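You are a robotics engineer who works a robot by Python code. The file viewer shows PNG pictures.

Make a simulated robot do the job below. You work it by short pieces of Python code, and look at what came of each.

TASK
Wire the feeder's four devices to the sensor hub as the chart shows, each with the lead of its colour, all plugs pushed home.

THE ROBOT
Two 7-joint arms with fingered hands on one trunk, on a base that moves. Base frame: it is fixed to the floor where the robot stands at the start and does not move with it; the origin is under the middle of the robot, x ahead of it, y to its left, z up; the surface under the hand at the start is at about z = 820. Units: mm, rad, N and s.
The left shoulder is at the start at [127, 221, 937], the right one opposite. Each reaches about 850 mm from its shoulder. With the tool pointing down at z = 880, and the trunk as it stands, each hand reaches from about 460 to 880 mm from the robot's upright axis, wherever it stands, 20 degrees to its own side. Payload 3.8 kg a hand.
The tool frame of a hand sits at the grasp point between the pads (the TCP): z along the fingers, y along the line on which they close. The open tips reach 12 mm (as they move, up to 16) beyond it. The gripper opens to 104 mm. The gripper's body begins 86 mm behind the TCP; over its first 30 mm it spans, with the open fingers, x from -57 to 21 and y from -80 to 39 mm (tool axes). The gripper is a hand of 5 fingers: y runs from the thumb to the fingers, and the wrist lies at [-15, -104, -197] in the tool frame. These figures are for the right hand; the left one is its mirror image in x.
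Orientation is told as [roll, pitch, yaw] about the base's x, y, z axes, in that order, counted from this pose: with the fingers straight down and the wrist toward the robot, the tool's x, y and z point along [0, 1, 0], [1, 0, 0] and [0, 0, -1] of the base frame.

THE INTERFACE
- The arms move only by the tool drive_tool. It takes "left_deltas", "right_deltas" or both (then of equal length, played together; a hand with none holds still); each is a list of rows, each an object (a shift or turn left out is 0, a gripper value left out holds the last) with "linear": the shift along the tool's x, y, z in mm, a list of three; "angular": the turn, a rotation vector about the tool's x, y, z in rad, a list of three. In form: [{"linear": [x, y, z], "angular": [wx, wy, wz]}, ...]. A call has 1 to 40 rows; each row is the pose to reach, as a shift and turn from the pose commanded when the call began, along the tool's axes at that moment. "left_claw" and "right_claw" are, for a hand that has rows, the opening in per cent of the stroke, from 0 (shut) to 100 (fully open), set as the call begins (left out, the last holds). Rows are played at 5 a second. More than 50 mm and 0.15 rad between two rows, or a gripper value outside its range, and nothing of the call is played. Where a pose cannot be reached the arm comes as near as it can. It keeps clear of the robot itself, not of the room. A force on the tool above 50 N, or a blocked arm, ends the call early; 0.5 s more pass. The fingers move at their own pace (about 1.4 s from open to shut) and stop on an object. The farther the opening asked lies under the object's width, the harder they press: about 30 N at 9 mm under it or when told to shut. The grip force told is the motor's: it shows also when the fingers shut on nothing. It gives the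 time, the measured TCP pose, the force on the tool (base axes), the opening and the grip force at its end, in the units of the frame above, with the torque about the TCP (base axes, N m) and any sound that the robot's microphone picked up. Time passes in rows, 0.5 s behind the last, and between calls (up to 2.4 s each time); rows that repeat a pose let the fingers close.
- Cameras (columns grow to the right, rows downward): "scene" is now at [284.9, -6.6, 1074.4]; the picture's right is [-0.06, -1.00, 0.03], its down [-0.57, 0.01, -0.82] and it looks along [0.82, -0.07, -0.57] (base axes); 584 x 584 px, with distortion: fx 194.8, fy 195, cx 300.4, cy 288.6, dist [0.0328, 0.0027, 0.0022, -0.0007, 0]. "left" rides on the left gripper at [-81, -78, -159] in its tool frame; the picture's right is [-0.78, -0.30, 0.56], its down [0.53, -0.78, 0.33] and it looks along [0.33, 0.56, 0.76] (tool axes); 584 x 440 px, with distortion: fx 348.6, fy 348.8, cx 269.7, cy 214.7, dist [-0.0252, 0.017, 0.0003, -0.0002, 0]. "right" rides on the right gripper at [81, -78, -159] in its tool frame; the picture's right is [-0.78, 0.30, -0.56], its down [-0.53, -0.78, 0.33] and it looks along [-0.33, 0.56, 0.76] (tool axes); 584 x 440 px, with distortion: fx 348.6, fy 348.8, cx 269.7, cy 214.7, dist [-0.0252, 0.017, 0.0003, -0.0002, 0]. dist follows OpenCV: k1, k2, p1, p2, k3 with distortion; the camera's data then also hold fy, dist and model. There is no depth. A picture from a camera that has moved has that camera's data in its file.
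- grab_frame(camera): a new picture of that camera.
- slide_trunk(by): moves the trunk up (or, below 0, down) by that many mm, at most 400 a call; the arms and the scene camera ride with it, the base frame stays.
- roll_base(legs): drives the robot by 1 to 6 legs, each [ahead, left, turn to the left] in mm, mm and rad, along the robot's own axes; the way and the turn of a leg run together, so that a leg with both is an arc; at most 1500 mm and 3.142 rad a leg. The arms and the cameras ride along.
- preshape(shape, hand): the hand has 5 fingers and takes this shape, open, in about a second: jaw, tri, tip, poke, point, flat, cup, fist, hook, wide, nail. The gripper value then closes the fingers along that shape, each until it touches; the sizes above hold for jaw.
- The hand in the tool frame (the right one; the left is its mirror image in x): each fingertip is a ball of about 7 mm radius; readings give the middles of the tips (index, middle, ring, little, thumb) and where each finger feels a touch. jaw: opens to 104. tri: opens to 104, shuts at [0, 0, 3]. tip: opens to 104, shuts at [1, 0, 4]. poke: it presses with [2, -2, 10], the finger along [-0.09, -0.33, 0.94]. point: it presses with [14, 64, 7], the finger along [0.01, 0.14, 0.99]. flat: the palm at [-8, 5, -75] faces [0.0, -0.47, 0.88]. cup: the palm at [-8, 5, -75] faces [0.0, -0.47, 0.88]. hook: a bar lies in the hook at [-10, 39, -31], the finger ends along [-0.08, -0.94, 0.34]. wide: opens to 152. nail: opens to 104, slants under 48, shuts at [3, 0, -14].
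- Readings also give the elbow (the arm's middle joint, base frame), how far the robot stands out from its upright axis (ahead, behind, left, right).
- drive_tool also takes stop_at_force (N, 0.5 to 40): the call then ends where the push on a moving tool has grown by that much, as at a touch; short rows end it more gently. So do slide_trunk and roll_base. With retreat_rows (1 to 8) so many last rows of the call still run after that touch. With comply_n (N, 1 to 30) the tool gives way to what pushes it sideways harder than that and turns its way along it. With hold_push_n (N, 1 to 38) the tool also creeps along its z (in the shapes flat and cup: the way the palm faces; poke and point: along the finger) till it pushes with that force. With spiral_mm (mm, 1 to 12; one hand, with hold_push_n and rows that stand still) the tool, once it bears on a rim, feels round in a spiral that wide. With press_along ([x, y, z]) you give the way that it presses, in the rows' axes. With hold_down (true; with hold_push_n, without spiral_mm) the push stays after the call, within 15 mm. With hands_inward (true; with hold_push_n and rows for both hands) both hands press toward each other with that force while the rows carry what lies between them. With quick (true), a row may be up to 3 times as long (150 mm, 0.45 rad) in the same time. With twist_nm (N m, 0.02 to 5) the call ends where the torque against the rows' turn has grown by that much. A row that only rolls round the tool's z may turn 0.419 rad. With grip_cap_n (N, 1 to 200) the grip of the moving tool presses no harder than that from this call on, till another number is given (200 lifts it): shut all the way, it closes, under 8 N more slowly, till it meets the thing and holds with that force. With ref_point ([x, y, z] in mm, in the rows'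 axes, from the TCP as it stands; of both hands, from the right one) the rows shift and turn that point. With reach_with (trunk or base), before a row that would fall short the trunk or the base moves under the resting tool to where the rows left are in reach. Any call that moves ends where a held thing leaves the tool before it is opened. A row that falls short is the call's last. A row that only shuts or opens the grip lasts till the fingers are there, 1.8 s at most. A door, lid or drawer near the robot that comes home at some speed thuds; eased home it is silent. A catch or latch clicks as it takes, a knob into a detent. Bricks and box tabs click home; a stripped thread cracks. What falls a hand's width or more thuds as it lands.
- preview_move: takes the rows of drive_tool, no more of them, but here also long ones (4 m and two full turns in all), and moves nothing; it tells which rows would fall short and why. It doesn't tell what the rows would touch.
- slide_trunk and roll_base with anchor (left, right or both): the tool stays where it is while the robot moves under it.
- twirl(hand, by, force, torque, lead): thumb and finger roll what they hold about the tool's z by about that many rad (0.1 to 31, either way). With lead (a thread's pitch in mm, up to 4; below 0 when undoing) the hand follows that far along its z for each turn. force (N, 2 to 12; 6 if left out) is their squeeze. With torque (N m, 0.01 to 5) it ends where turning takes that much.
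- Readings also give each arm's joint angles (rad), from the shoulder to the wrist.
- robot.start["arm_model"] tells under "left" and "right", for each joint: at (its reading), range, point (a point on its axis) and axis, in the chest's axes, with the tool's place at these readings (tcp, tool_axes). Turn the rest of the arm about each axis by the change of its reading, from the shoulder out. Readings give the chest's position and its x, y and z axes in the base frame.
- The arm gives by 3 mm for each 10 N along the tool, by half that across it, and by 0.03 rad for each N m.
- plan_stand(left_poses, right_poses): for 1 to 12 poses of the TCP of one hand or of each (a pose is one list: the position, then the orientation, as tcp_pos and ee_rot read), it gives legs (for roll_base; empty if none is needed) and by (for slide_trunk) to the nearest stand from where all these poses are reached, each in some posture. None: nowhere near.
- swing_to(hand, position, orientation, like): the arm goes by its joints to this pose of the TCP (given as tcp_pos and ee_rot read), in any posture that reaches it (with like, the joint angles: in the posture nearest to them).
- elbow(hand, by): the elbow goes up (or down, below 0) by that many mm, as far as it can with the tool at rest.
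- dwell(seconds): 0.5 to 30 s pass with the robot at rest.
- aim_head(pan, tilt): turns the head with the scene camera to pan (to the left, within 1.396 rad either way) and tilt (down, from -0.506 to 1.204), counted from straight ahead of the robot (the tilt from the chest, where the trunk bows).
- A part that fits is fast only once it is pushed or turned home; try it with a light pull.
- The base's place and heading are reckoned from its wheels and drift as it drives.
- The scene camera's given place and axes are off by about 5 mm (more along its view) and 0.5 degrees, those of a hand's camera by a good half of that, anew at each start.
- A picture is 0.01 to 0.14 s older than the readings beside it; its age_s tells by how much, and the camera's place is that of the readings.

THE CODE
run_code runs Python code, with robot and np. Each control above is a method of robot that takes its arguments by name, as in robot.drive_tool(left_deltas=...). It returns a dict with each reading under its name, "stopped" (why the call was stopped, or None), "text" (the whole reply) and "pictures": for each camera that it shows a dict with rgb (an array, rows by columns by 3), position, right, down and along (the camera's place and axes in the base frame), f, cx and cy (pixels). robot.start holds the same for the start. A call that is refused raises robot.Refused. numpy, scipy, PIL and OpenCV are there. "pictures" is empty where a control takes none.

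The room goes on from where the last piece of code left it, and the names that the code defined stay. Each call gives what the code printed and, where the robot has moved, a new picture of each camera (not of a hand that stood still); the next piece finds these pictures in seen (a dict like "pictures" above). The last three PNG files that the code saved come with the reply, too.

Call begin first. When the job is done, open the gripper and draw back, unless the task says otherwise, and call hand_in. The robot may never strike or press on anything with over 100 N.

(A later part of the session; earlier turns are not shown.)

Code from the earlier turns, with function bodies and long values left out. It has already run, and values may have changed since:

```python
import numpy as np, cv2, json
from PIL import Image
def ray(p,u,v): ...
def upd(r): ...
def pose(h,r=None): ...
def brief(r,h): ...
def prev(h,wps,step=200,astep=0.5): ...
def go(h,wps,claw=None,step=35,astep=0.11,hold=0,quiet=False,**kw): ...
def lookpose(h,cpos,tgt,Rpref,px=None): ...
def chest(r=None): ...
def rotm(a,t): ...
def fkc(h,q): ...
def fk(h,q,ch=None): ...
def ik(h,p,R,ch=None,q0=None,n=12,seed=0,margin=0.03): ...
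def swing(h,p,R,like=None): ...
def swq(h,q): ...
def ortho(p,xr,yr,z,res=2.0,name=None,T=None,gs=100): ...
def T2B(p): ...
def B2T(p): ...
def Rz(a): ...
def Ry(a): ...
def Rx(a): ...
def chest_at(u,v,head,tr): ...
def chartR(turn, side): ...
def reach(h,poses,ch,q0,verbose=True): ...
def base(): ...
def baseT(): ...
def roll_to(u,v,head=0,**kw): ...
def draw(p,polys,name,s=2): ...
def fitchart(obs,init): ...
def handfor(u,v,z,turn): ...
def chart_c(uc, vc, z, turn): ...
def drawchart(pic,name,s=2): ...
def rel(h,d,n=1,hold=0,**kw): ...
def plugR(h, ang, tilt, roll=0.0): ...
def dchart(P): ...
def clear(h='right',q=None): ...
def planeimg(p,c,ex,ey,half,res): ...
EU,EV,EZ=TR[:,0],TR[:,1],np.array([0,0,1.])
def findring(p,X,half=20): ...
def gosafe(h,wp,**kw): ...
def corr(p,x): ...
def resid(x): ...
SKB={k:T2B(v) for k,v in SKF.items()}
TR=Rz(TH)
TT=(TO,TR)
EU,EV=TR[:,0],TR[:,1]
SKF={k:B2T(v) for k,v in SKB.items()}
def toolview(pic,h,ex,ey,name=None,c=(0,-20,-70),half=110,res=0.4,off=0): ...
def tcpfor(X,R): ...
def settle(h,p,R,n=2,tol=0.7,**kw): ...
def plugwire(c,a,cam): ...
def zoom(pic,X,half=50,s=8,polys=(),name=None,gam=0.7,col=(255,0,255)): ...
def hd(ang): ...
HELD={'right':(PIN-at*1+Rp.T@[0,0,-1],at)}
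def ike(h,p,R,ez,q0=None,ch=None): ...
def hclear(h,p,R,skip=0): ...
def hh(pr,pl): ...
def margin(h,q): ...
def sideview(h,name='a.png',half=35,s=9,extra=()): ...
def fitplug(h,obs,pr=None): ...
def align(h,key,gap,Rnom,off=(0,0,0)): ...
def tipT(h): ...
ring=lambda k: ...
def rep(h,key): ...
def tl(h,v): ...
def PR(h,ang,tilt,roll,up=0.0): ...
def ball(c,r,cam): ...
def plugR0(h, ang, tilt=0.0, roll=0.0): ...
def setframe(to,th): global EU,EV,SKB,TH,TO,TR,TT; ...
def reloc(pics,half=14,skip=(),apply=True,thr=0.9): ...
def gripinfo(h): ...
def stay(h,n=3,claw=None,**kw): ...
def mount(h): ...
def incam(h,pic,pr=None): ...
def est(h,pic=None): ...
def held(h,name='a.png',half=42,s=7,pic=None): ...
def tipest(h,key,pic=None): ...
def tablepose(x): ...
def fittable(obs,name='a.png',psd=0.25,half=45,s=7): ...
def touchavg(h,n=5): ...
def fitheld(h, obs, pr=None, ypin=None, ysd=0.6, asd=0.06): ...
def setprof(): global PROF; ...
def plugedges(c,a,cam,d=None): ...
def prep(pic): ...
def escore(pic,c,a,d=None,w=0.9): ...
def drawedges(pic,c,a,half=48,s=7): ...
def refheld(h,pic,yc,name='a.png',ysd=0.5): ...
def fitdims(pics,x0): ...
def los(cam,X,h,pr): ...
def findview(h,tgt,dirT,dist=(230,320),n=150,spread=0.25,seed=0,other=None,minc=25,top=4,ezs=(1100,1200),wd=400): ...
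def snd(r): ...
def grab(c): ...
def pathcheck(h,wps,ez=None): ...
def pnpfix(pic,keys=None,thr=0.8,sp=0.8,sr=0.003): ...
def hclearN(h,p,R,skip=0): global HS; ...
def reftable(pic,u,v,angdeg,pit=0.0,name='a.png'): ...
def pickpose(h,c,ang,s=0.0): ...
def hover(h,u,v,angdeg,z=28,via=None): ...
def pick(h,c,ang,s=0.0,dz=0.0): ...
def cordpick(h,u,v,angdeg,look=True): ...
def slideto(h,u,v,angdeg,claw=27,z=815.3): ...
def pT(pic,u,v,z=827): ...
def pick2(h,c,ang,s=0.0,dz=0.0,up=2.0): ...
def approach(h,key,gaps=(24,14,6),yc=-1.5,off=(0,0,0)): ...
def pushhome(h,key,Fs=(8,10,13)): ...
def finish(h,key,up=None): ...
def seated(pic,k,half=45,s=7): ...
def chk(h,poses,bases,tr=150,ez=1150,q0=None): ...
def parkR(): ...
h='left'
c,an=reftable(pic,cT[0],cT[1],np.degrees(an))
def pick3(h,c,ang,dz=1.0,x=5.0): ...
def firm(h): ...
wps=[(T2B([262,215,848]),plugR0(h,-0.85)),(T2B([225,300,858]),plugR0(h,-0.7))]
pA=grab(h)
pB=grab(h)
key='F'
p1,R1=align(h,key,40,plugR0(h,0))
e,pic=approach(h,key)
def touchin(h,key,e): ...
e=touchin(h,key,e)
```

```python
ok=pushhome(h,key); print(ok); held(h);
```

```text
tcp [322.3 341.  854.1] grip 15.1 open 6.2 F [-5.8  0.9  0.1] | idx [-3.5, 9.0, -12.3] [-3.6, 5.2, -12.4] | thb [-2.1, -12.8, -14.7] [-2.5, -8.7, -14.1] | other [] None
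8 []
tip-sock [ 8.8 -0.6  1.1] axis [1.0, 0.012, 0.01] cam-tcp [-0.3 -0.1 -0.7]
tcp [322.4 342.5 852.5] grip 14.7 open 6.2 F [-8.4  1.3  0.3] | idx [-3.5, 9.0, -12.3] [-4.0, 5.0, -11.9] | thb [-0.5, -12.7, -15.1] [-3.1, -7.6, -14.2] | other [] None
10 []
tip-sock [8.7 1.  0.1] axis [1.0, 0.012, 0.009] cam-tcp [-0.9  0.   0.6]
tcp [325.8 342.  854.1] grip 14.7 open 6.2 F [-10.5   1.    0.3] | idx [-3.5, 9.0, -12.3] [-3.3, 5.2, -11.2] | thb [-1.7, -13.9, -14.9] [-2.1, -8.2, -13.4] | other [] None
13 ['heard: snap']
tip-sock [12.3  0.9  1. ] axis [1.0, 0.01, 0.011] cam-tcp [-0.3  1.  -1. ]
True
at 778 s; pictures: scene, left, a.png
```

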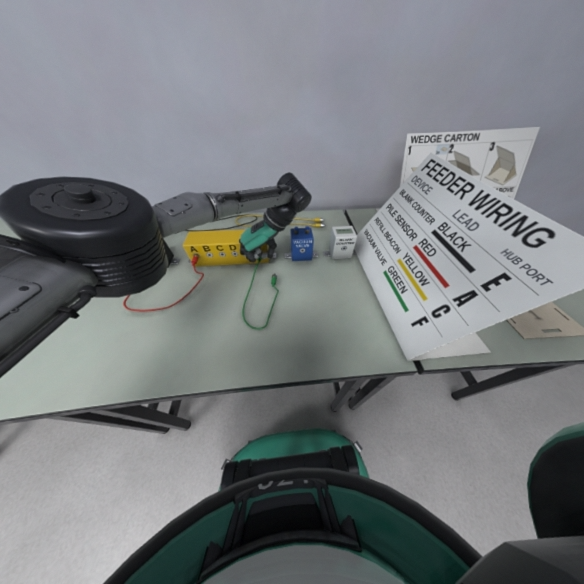

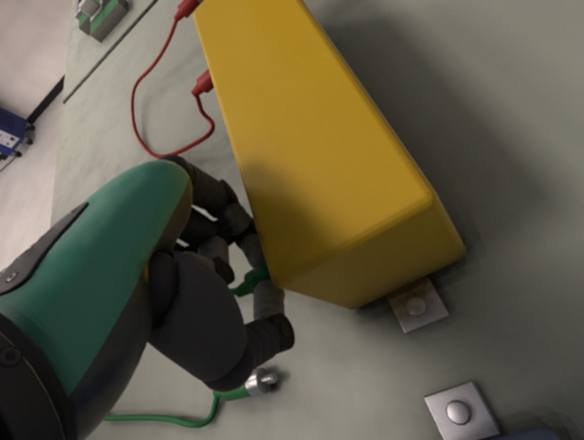

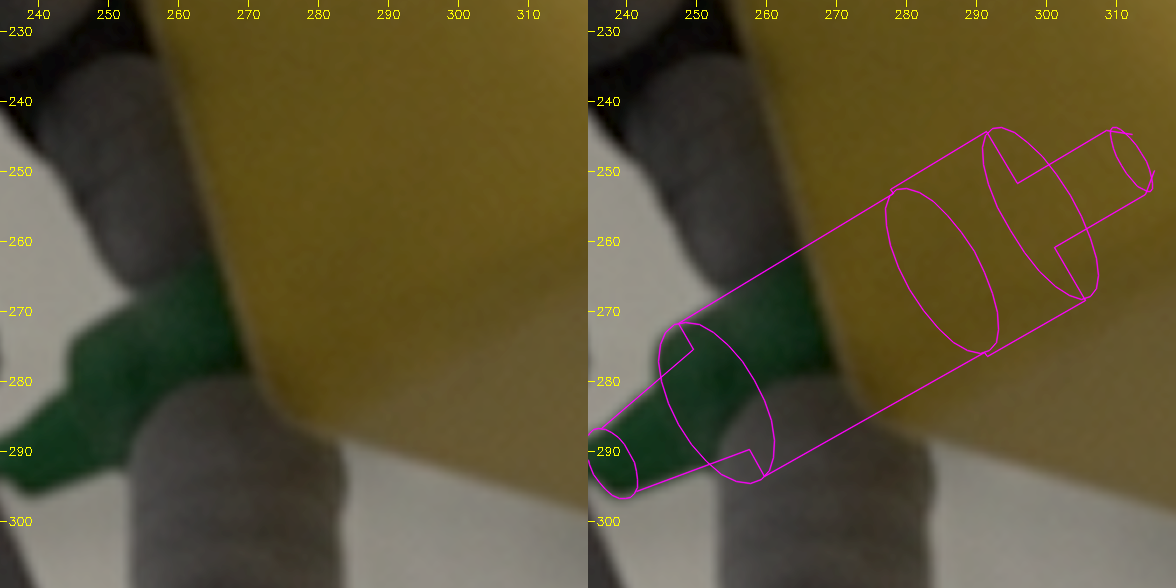

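```python
def finish(h,key,up=None,claw=26):
    r=stay(h,4,hold_push_n=13,press_along=tl(h,EU)); gripinfo(h); print(snd(r)); tipest(h,key)
    for i in range(3):
        r=upd(robot.dwell(seconds=0.5)); F=np.array(r.get(h+'_mean force',r[h+'_wrist_force']))@TR
        if F[0]>-2: break
        rel(h,EU*F[0]*0.18,1,2)
    gripinfo(h)
    r=stay(h,6,claw=claw); gripinfo(h)
    up=EZ if up is None else up
    r=rel(h,up*38-EU*4,6,0,stop_at_force=4); gripinfo(h); print(snd(r))
finish(h,key)
r=gosafe(h,[(T2B([285,335,930]),plugR0(h,-0.15)),(T2B([200,350,930]),plugR0(h,-0.8))],step=20,hold=2)
pic=grab(h); reloc([pic],skip=('A','pile','F'),thr=0.85)
Image.fromarray(seated(pic,'F')).save('b.png'); ortho(pic,(100,400),(150,450),827,res=0.4,name='a.png',T=TT,gs=50);
```

```text
tcp [328.  341.6 854.7] grip 15.3 open 6.2 F [-10.    0.9  -0.1] | idx [-3.5, 9.0, -12.3] [-3.2, 5.4, -12.1] | thb [-1.7, -13.9, -14.9] [-2.1, -8.2, -14.8] | other [] None
[]
tip-sock [13.6  0.1  1.3] axis [1.0, 0.011, 0.01] cam-tcp [-2.   0.  -1.4]
tcp [327.2 342.7 853.5] grip 14.7 open 6.2 F [-3.2 -0.8 -0.4] | idx [-4.0, 9.1, -12.9] [-1.9, 4.8, -11.8] | thb [-3.1, -12.1, -14.9] [-3.2, -8.2, -14.2] | other [] None
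tcp [327.9 344.  852.8] grip 0.0 open 27.6 F [-0.8 -0.1 -0.3] | idx [-1.8, 20.5, -13.5] None | thb [-1.7, -22.2, -15.1] None | other [] None
tcp [323.4 341.9 891.4] grip 0.1 open 27.6 F [-0.1 -0.2  0.3] | idx [-1.8, 20.5, -13.5] None | thb [-1.7, -22.2, -15.1] None | other [] None
[]
left [199.4 351.5 930.1] F [0.3, 0.2, 0.2] open 27.6 None [2.142, 0.433, -1.937, 1.991, 1.335, -1.669, 2.262] [  45.7  598.5 1224.8]
reloc ['E', 'D', 'C', 'B'] [ 0.2 -0. ] 0.0012 rms 0.07
at 790 s; pictures: scene, left, b.png, a.png
```

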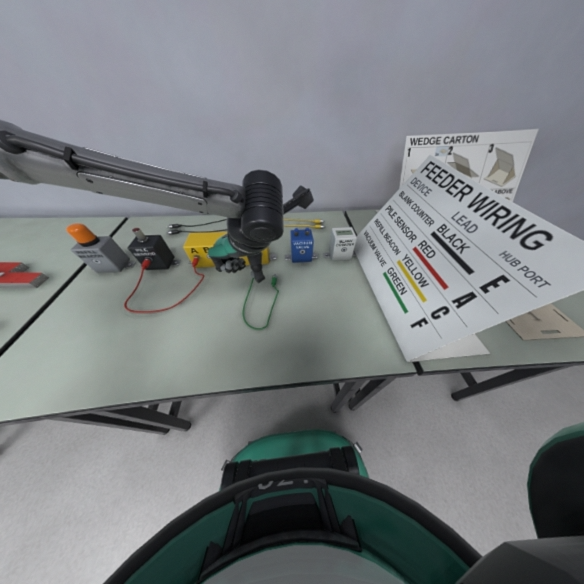

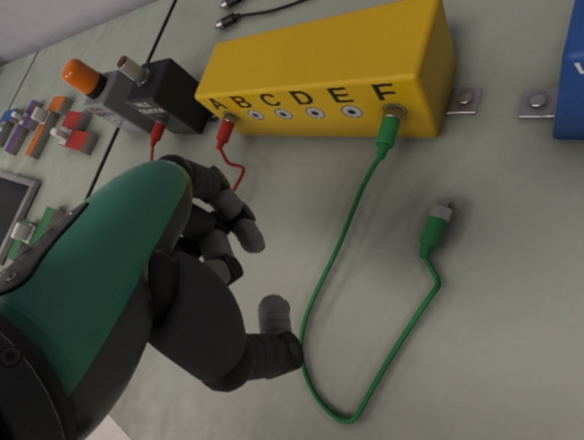

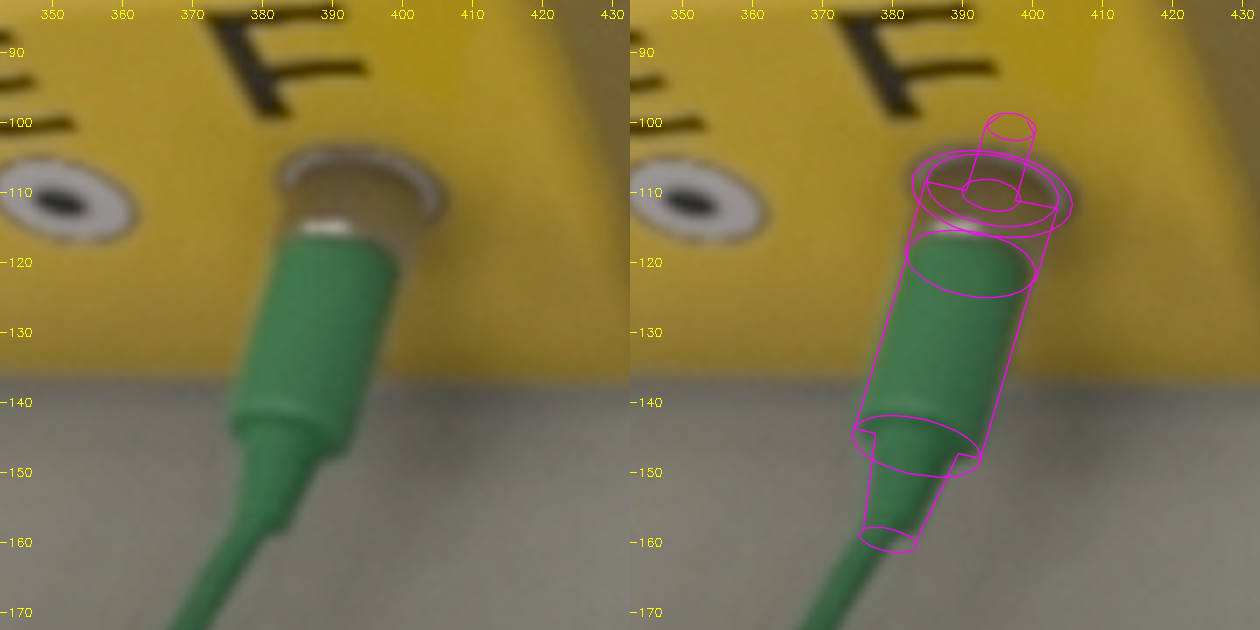

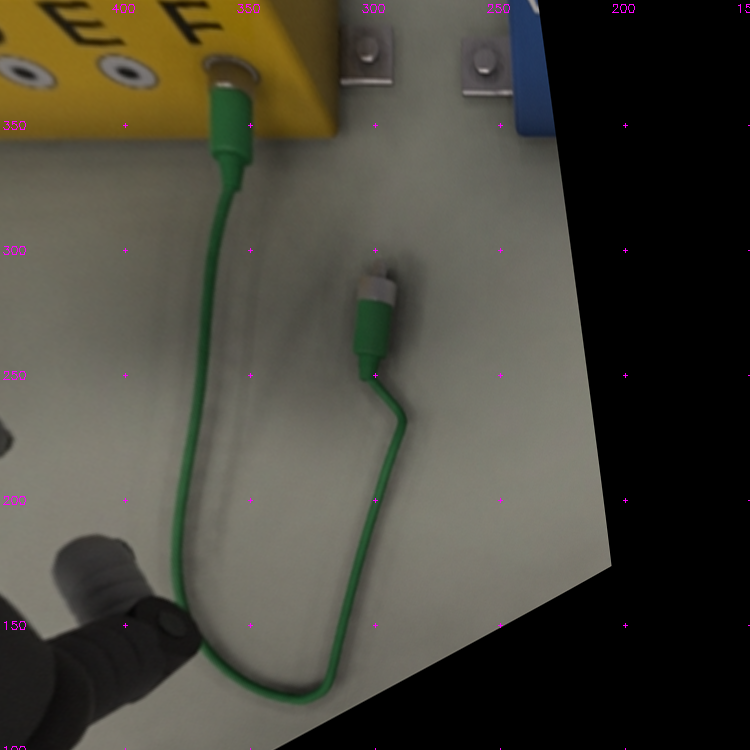

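```python
c,an=reftable(pic,269,301,-7,pit=0.0,name='b.png'); cT=B2T(c)
def parkL():
    b=baseT(); p=B2T(pose('left')[0]); wp=[(T2B([b[0]+450,b[1]+400,1180]),plugR0('left',-1.4))]
    if p[2]<1020: wp=[(T2B([min(p[0],250),p[1]+40,1060]),plugR0('left',-1.1))]+wp
    return gosafe('left',wp,step=35)
parkL()
h='right'
p,R=pickpose(h,c,an,-2.5)
wps=[(T2B([240,200,1120]),plugR0(h,1.1)),(T2B([215,270,940]),plugR0(h,0.7))]
pathcheck(h,wps+[(p+[0,0,60],R),(p,R)]); prev(h,wps+[(p+[0,0,60],R),(p,R)]);
```

```text
plug [267.8 301.1 827. ] heading -6.3 score 437
left [ 181.5  680.2 1179.9] F [-0.8, -0.3, 0.6] open 27.6 None [2.498, 1.412, -1.6, 1.834, 1.52, -1.684, 0.548] [-158.6  781.1 1173.9]
{'ik': np.float64(-0.006), 'vac': 72, 'hub': 52, 'table': -8} [1.92, -0.39, -2.47, 0.8, 2.12, -1.63, 2.63]
every row is in reach
right fingertips at the last pose, as now bent (base frame): [[706.0, 1.0, 827.0], [695.0, 25.0, 860.0], [679.0, 28.0, 868.0], [668.0, 29.0, 875.0], [708.0, 41.0, 828.0]]
at 793 s; pictures: scene, left, b.png
```

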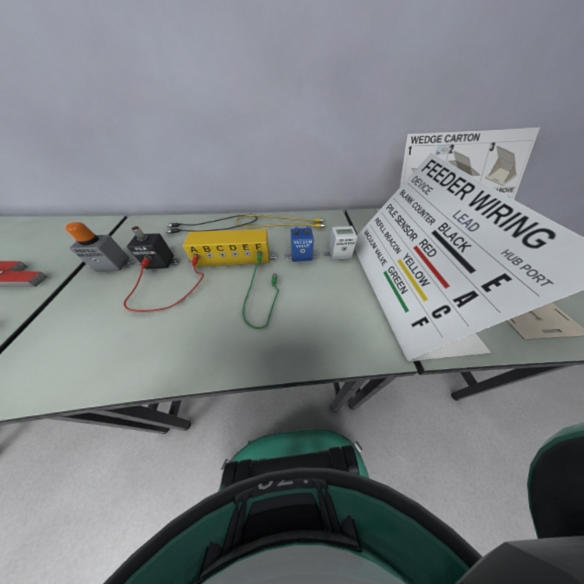

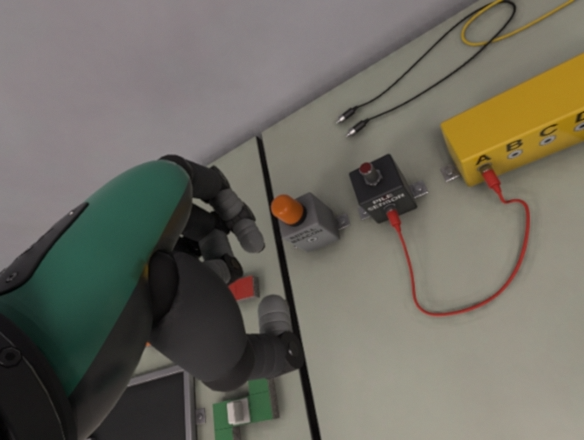

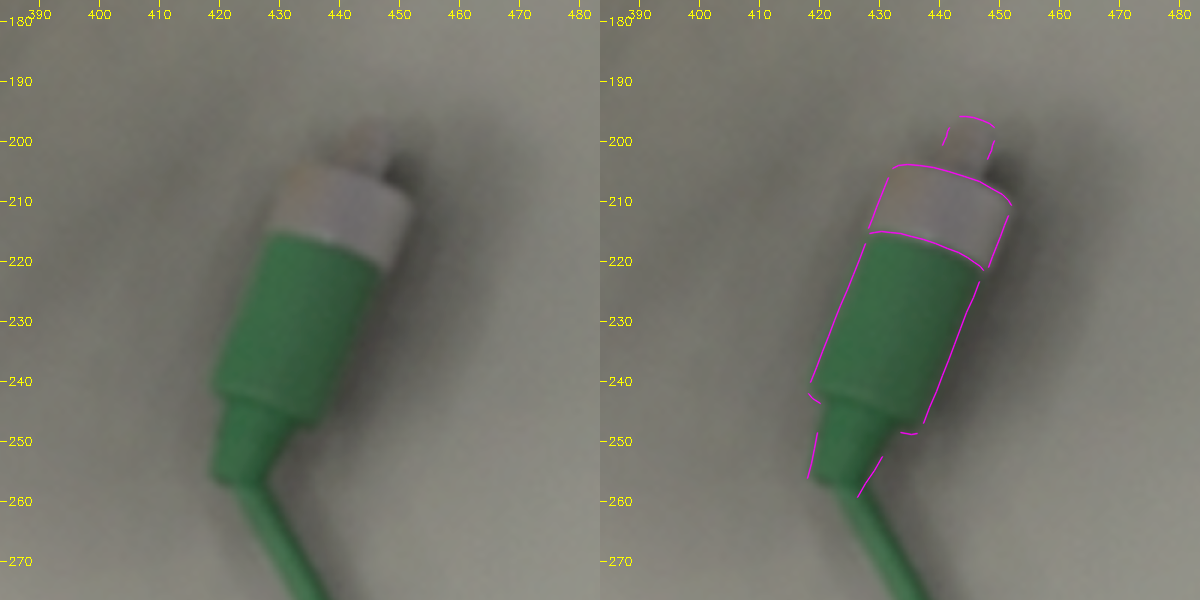

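```python
r=roll_to(-262,355)
wps=[(T2B([240,230,1120]),plugR0(h,1.1)),(T2B([200,280,930]),plugR0(h,0.8))]
pathcheck(h,wps); r=gosafe(h,wps,step=30,claw=24,hold=2)
pic=grab(h); reloc([pic],skip=('A','pile','F'),thr=0.85)
c,an=reftable(pic,cT[0],cT[1],np.degrees(an),name='b.png'); cT=B2T(c)
r=gosafe(h,[(T2B([255,295,900]),plugR0(h,0.1))],step=25)
r=hover(h,cT[0]-2,cT[1],np.degrees(an),z=45)
pic=grab(h); c,an=reftable(pic,cT[0],cT[1],np.degrees(an))
p,R,d=est(h,pic); print('in tool',R.T@(c-p),R.T@hd(an),d)
```

```text
base [-264.8  348.1    0. ] 0.001 None [562.0, 348.0, 567.0, 526.0]
{'ik': np.float64(-0.0)} [2.3, 0.38, -2.07, 2.01, 1.45, -1.55, 2.31]
right [200.3 279.5 929.7] F [-0.2, 0.4, 0.2] open 25.0 None [2.22, 0.414, -1.997, 2.016, 1.389, -1.623, 2.302] {'elbow': [49.0, 37.0, 1237.0], 'ce': 159, 'cf': 192, 'cw': 390}
reloc ['vac', 'cnt'] [1.8 0.8] 0.0018 rms 0.15
plug [267.1 301.7 827. ] heading -8.3 score 453
right [255.1 296.9 901. ] F [0.8, -0.3, 0.0] open 25.0 None [2.058, 0.124, -2.014, 1.41, 1.651, -1.813, 2.635] {'elbow': [77.0, 122.0, 1192.0], 'ce': 206, 'cf': 239, 'cw': 425}
{'table': (0, 2), 'hub': (52, 23), 'vac': (73, 4)}
right [262.1 300.3 856.7] F [-0.2, -0.6, 0.6] open 25.0 None [1.923, 0.04, -2.021, 1.197, 1.684, -1.836, 2.784] {'elbow': [85.0, 146.0, 1154.0], 'ce': 208, 'cf': 241, 'cw': 411}
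plug [269.1 300.3 827. ] heading -8.2 score 627
in tool [ 6.3 -1.  29.7] [ 1. -0.  0.] [ 1.  -0.3 -0. ]
at 801 s; pictures: scene, right, left, b.png, a.png
```

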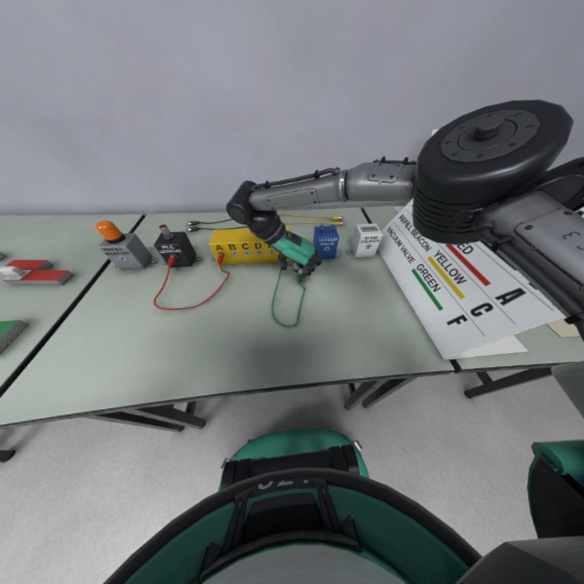

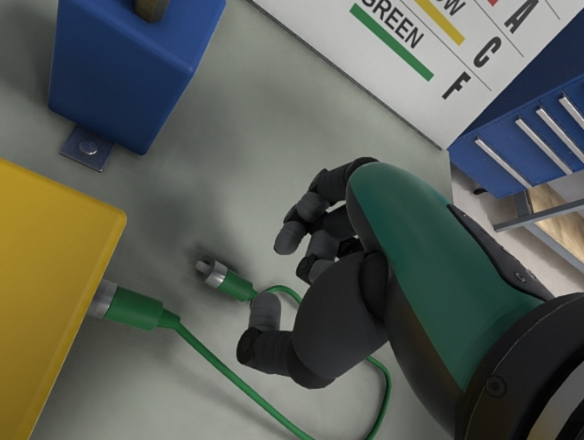

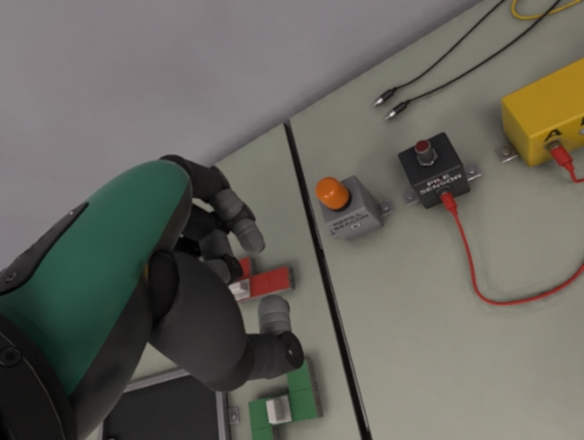

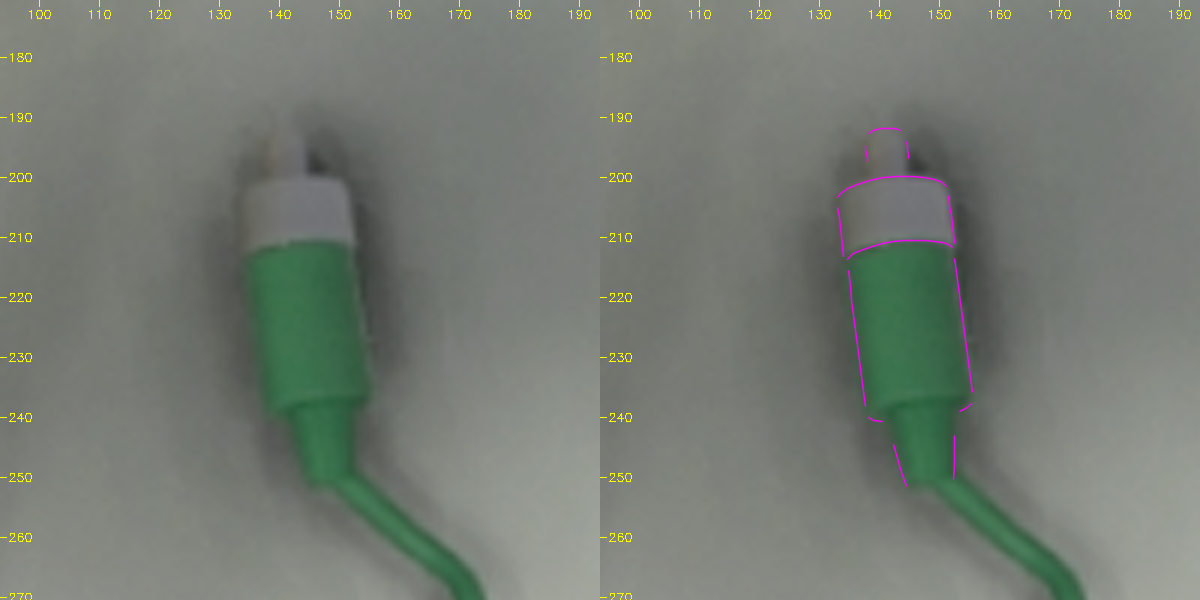

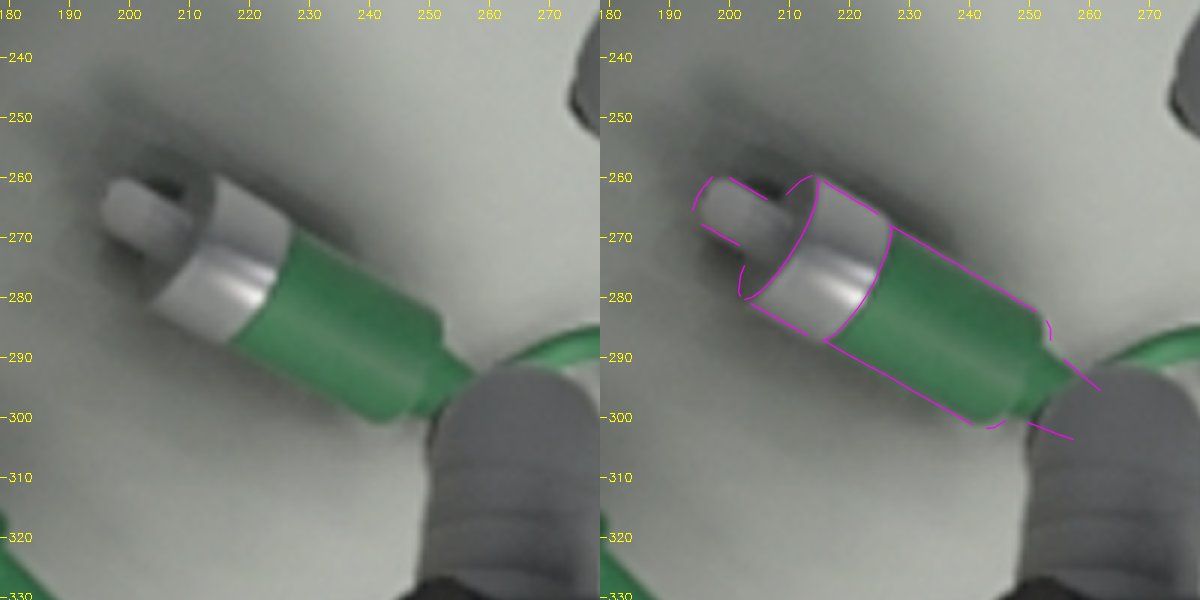

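```python
T=pick3(h,c,an)
```

```text
tcp [263.  299.3 820.1] grip 0.2 open 25.0 F [-0.2 -0.4 -0.5] | idx [2.2, 20.2, -13.4] None | thb [2.9, -19.7, -14.8] None | other [] None
tcp [265.  299.8 814.5] grip 0.0 open 25.1 F [1.  0.  0.5] | idx [2.2, 20.2, -13.4] [5.3, 16.0, -7.2] | thb [2.1, -19.4, -14.9] None | other [] stopped in row 6 (right hand): the force on the tool changed by as muc
plug [269.2 301.2 827. ] heading -7.3 score 551
in tool [  4.3  -2.  -13.1]
tcp [263.7 300.6 814.6] grip 5.2 open 8.9 F [-0.3 -0.1  0.1] | idx [4.3, 11.5, -13.7] [4.0, 5.5, -13.0] | thb [3.0, -14.4, -15.1] [3.5, -7.7, -13.2] | other [] None
touch idx [  3.9   5.9 -12.8] thb [  2.5  -7.9 -13.9] mean z -13.39 tips [4.3, 11.5, -13.7] [3.0, -14.4, -15.1] grip 4.9 open 8.9
held [4.99, -1.54, -11.13] [1.0, -0.004, -0.007] tip [34.99, -1.67, -11.33] score 552
at 812 s; pictures: scene, right, a.png
```

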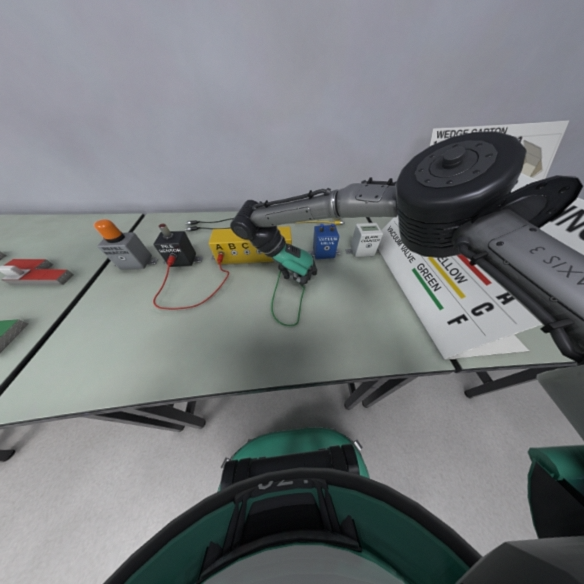

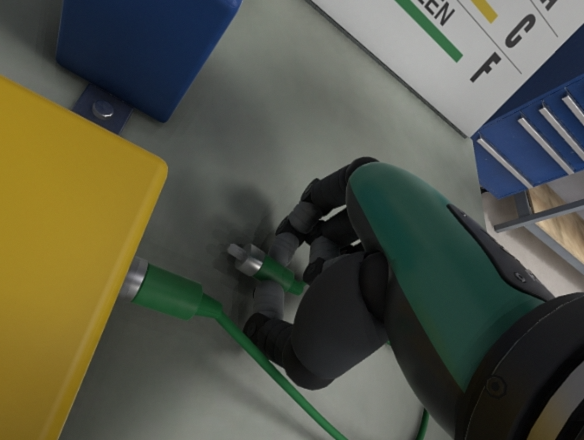

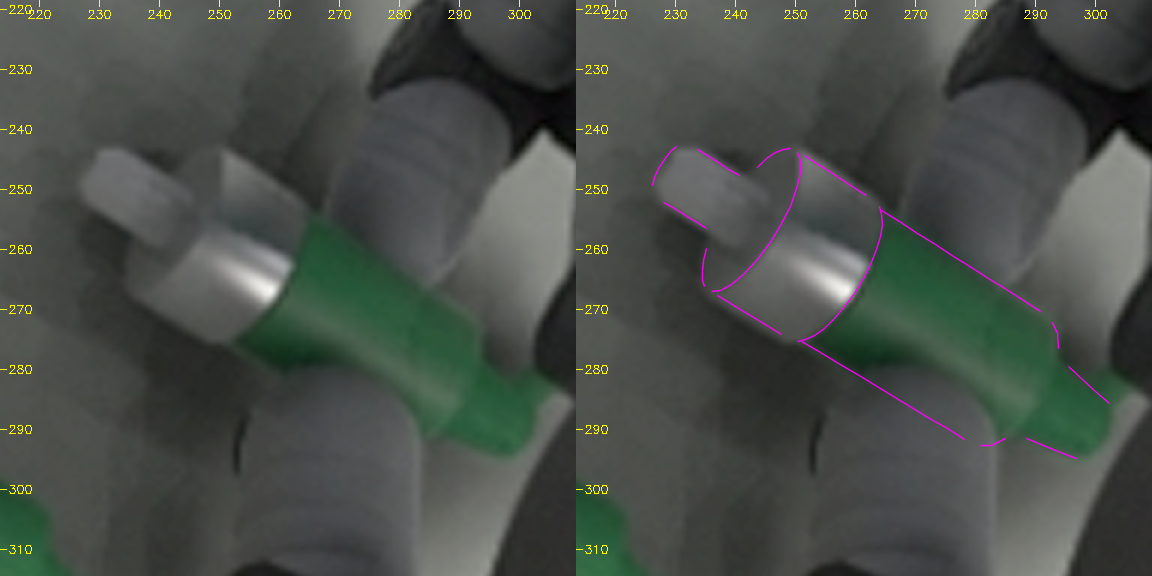

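```python
r=rel(h,-EV*30-EU*10,4,1,stop_at_force=3)
T=firm(h)
wps=[(T2B([240,250,848]),plugR0(h,0.2)),(T2B([220,235,856]),plugR0(h,0.65))]
pathcheck(h,wps); r=gosafe(h,wps,step=12,astep=0.05,hold=2)
pA=grab(h)
r=gosafe(h,[(T2B([228,212,854]),plugR0(h,0.3))],step=12,astep=0.05,hold=2)
pB=grab(h); reloc([pic,pA,pB],skip=('A','pile','F'),thr=0.85)
for v in (pA,pB):
    f=findring(v,SKB['vac'],20); 
    if f: o,d=ray(v,*f[0]); print(round(f[1],2),B2T(o+d*(SKB['vac'][2]-o[2])/d[2])-SKF['vac'])
key='vac'; p1,R1=align(h,key,40,plugR0(h,0)); r=gosafe(h,[(p1,R1)],step=12,astep=0.05,hold=2); gripinfo(h)
pic=grab(h); refheld(h,pic,-1.5,ysd=0.3); tipest(h,key,pic)
```

```text
touch idx [  4.    6.5 -12.5] thb [  3.   -8.1 -14.4] mean z -13.42 tips [3.5, 10.0, -13.1] [2.6, -13.2, -15.5] grip 9.6 open 7.0
touch idx [  3.2   5.1 -12.8] thb [  3.   -7.5 -13.8] mean z -13.3 tips [2.9, 8.1, -12.6] [2.6, -13.2, -15.5] grip 15.2 open 6.5
{'table': -4, 'hub': 68, 'vac': 77, 'ik': np.float64(-0.0), 'elbow': 77} [1.89, 0.55, -1.88, 1.95, 1.12, -1.75, 2.33]
right [219.5 235.8 856.7] F [0.0, 0.2, -0.4] open 6.9 None [2.143, 0.428, -2.168, 1.951, 1.304, -1.52, 2.419] {'elbow': [54.0, 33.0, 1209.0], 'ce': 138, 'cf': 171, 'cw': 327}
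right [229.  211.1 852.6] F [-0.5, 0.4, 0.1] open 6.9 None [2.082, 0.415, -2.138, 1.801, 1.44, -1.641, 2.595] {'elbow': [61.0, 37.0, 1194.0], 'ce': 133, 'cf': 166, 'cw': 323}
too few 1
0.98 [ 0.4 -0.5  0. ]
0.97 [ 1.5 -1.   0. ]
right [273.1 209.9 851. ] F [-0.3, -1.1, 0.3] open 6.9 None [1.984, 0.298, -2.096, 1.443, 1.559, -1.733, 2.632] {'elbow': [76.0, 70.0, 1171.0], 'ce': 150, 'cf': 183, 'cw': 330}
tcp [273.1 209.9 851. ] grip 15.2 open 6.9 F [ 0.7 -0.5 -0.3] | idx [4.1, 8.4, -13.9] [3.3, 5.0, -13.8] | thb [2.6, -13.2, -15.5] [3.4, -7.7, -14.1] | other [] None
held [5.01, -1.59, -10.44] [1.0, -0.017, -0.016] tip [35.0, -2.1, -10.9] score 641
tip-sock [-40.    1.3  -0.7] axis [1.0, 0.015, 0.009] cam-tcp [0.6 0.5 1.5]
at 826 s; pictures: scene, right, a.png
```

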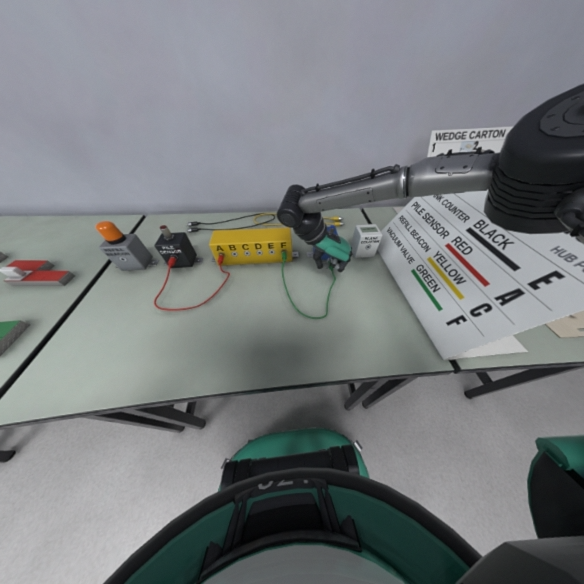

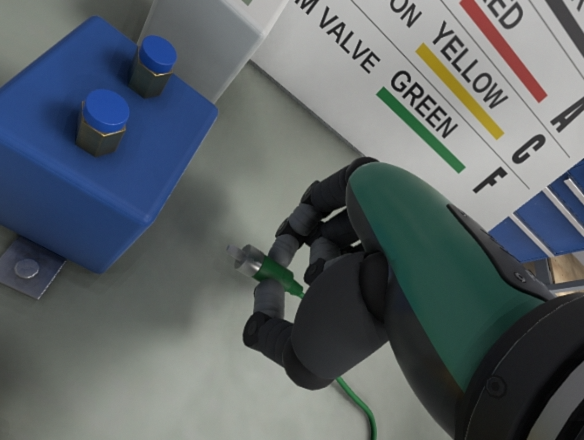

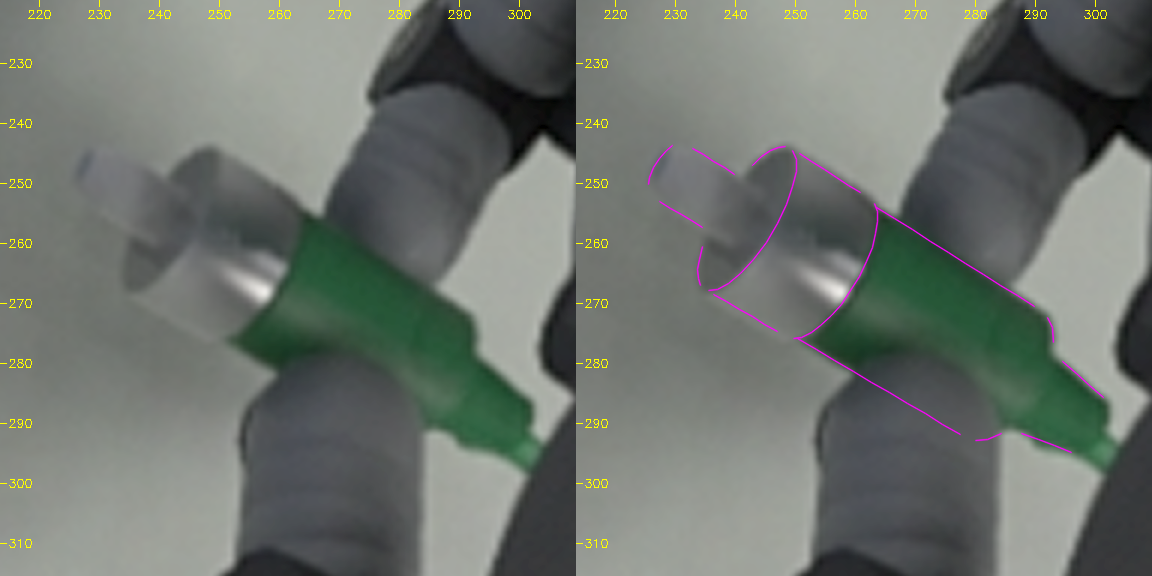

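```python
e,pic=approach(h,key,off=(0,-0.5,0))
e=touchin(h,key,e)
```

```text
tip-sock [-40.    1.3  -0.7] axis [1.0, 0.015, 0.009] cam-tcp [0.6 0.6 1.5]
tip-sock [-25.3  -0.7   0.5] axis [1.0, 0.016, 0.009] cam-tcp [ 0.4  0.  -0.2]
tip-sock [-14.7  -1.    0.2] axis [1.0, 0.015, 0.009] cam-tcp [1.1 0.5 0.7]
tip-sock [-5.3 -1.3  1.1] axis [1.0, 0.016, 0.009] cam-tcp [-0.4  0.5  0.1]
filtered [-5.7 -0.3  0.5]
tcp [308.2 207.2 853.5] grip 15.3 open 6.9 F [-0.1  0.1 -0.6] | idx [4.1, 8.4, -13.9] [3.3, 4.5, -13.3] | thb [2.6, -13.2, -15.5] [3.3, -7.9, -14.4] | other [] None
tcp [316.5 207.4 852.5] grip 15.2 open 6.9 F [-1.5 -0.2 -0.2] | idx [4.1, 8.4, -13.9] [2.5, 5.3, -12.8] | thb [2.6, -13.2, -15.5] [3.0, -8.0, -13.5] | other [] stopped in row 9 (right hand): the force on the tool changed by as muc
["stopped in row 9 (right hand): the force on the tool changed by as much as was asked; the commanded pose now lies on the row's line, as far along as the tool got"]
tip-sock [ 3.  -0.5  0. ] axis [1.0, 0.017, 0.009] cam-tcp [-0.4  1.8 -0.1]
tcp [317.1 208.3 853.2] grip 14.7 open 6.9 F [-3.  -1.  -0.2] | idx [2.6, 8.6, -14.4] [3.1, 4.8, -13.8] | thb [2.6, -13.2, -15.5] [2.8, -7.5, -14.2] | other [] None
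[]
tip-sock [ 3.9 -0.7  0.6] axis [1.0, 0.016, 0.009] cam-tcp [ 0.2 -0.4 -0.4]
at 833 s; pictures: scene, right, a.png
```

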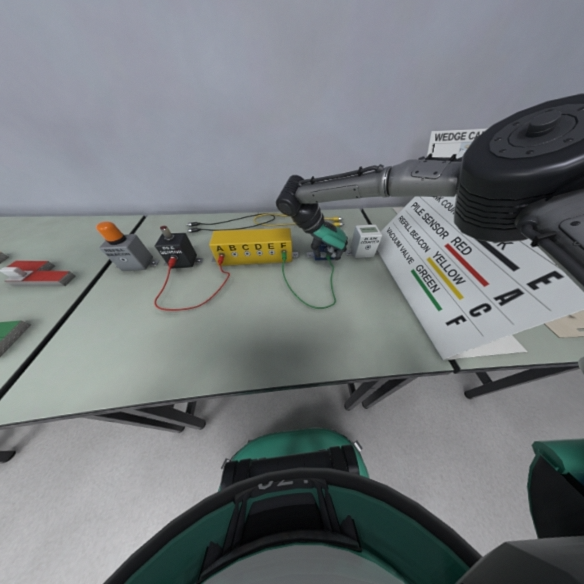

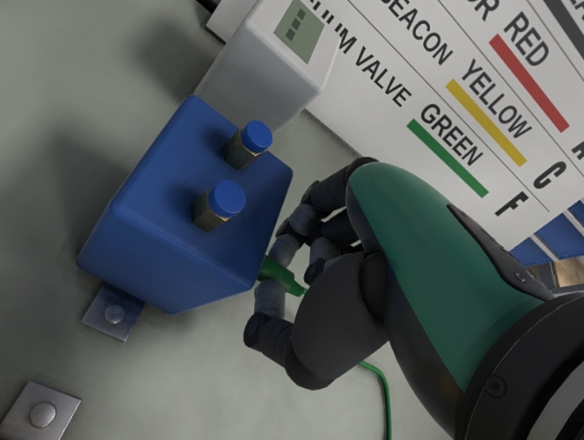

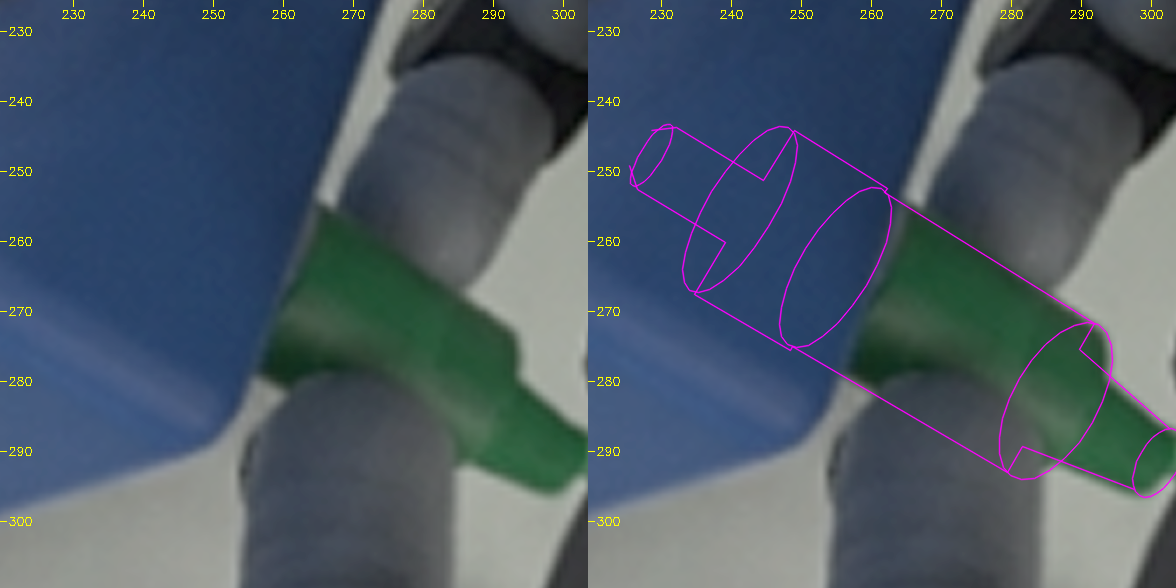

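```python
ok=pushhome(h,key,Fs=(6,8)); held(h);
```

```text
tcp [319.5 208.8 852.8] grip 15.1 open 6.9 F [-5.1 -1.2 -0.1] | idx [2.6, 8.6, -14.4] [2.8, 5.3, -13.2] | thb [2.6, -13.2, -15.5] [3.1, -7.3, -14.0] | other [] None
6 []
tip-sock [ 6.3 -0.2  0.5] axis [1.0, 0.017, 0.009] cam-tcp [ 0.3 -0.5  0.2]
tcp [319.4 208.5 853.1] grip 15.3 open 6.9 F [-6.9 -1.6  0. ] | idx [2.6, 8.6, -14.4] [3.3, 5.0, -13.2] | thb [2.1, -13.3, -14.5] [2.0, -8.2, -14.3] | other [] None
8 []
tip-sock [ 6.3 -0.5  0.4] axis [1.0, 0.017, 0.009] cam-tcp [ 0.5 -0.5 -0.4]
at 837 s; pictures: scene, a.png
```

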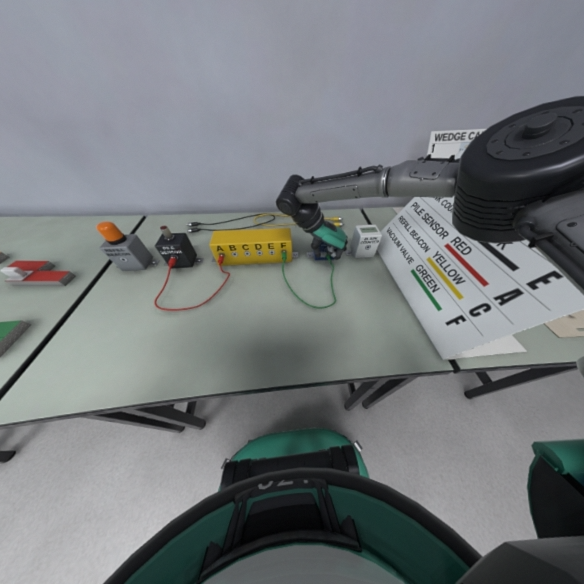

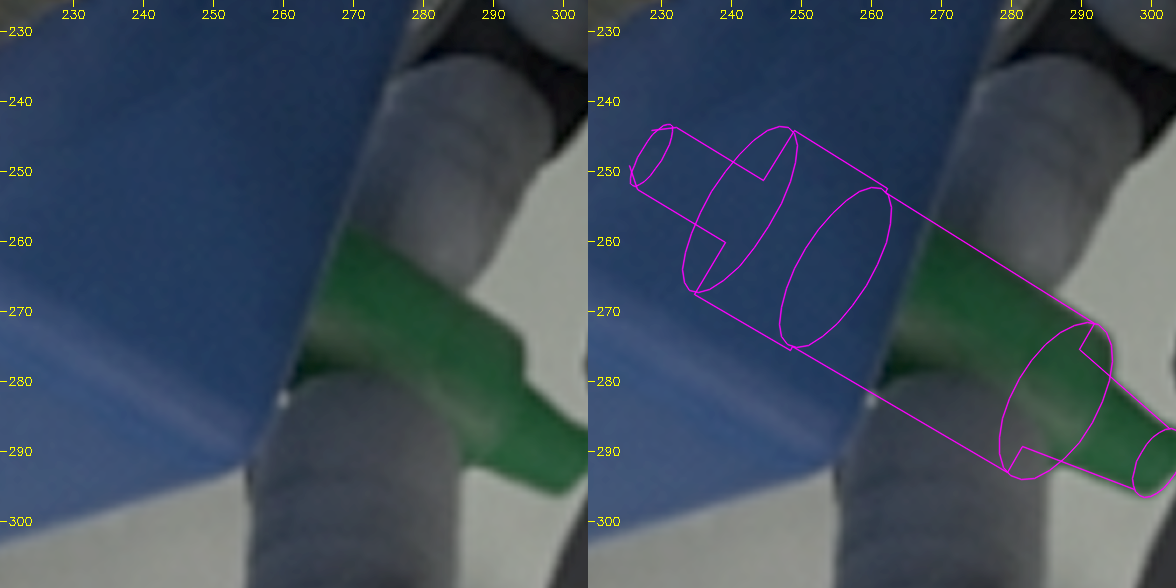

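```python
rel(h,-EV*0.5,1,1); gripinfo(h)
ok=pushhome(h,key,Fs=(10,13)); print(ok); held(h);
```

```text
tcp [319.3 208.3 853.5] grip 14.8 open 6.9 F [-6.8 -0.9  0.5] | idx [2.6, 8.6, -14.4] [2.9, 5.4, -12.9] | thb [2.1, -13.3, -14.5] [2.6, -8.1, -13.6] | other [] None
tcp [321.  206.9 853.2] grip 14.8 open 6.9 F [-8.7 -1.4  0.2] | idx [2.6, 9.6, -13.8] [3.4, 5.2, -13.0] | thb [2.1, -13.3, -14.5] [2.4, -8.4, -13.9] | other [] None
10 []
tip-sock [ 7.9 -1.5  0.6] axis [1.0, 0.017, 0.009] cam-tcp [ 0.5  0.9 -0.3]
tcp [326.4 207.5 853.4] grip 14.6 open 6.9 F [-10.   -1.2   0.3] | idx [3.1, 9.0, -14.6] [3.2, 5.1, -13.1] | thb [2.1, -13.3, -14.5] [2.0, -7.5, -13.3] | other [] None
13 ['heard: snap']
tip-sock [12.7 -0.3  1.2] axis [1.0, 0.017, 0.009] cam-tcp [-0.8  2.1  0.3]
True
at 842 s; pictures: scene, right, a.png
```

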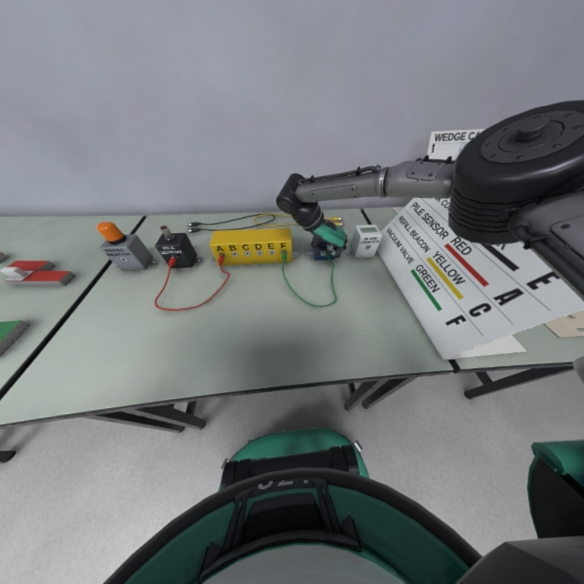

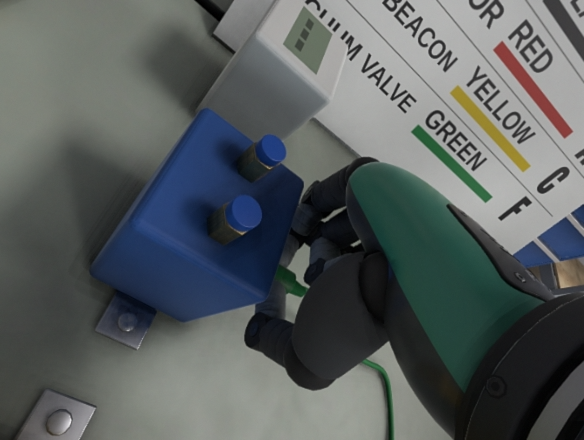

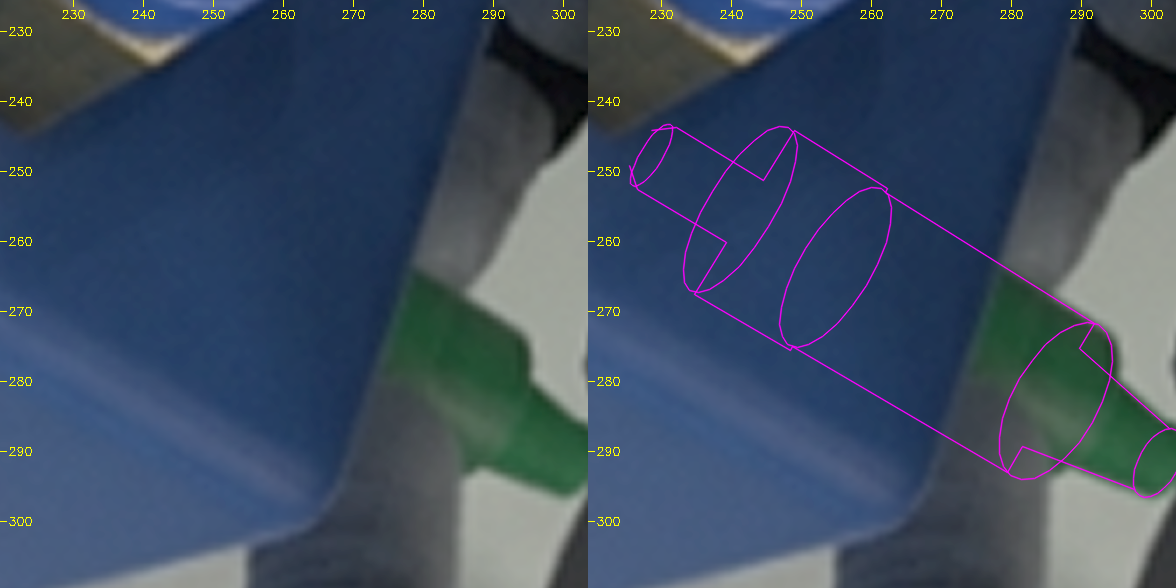

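```python
finish(h,key)
r=gosafe(h,[(T2B([285,215,930]),plugR0(h,0.15)),(T2B([205,230,925]),plugR0(h,0.8))],step=20,hold=2)
pic=grab(h); Image.fromarray(seated(pic,'vac')).save('b.png')
```

```text
tcp [326.9 207.4 853. ] grip 14.5 open 6.9 F [-10.5  -0.4  -0.2] | idx [3.1, 9.0, -14.6] [3.1, 5.5, -13.0] | thb [2.1, -13.3, -14.5] [2.0, -7.7, -14.8] | other [] None
[]
tip-sock [13.1 -0.3  0.8] axis [1.0, 0.017, 0.009] cam-tcp [-0.8  2.2  0.4]
tcp [325.9 207.5 852.9] grip 15.3 open 7.0 F [-4.5 -0.3  0. ] | idx [4.1, 8.8, -14.2] [2.8, 5.6, -12.7] | thb [2.6, -12.7, -16.0] [3.0, -8.0, -13.7] | other [] None
tcp [325.4 207.8 852. ] grip 0.0 open 27.7 F [-0.3 -0.2  0.2] | idx [1.8, 20.2, -13.9] None | thb [1.8, -22.7, -15.0] None | other [] None
tcp [322.7 208.4 890.9] grip 0.1 open 27.7 F [-0.6 -0.1 -0.2] | idx [1.8, 20.2, -13.9] None | thb [1.8, -22.7, -15.0] None | other [] None
[]
right [203.5 229.5 925.1] F [-0.3, 0.1, 0.2] open 27.7 None [2.22, 0.578, -2.04, 2.091, 1.309, -1.6, 2.232] {'elbow': [29.0, -6.0, 1229.0], 'ce': 122, 'cf': 155, 'cw': 346}
at 854 s; pictures: scene, right, b.png
```

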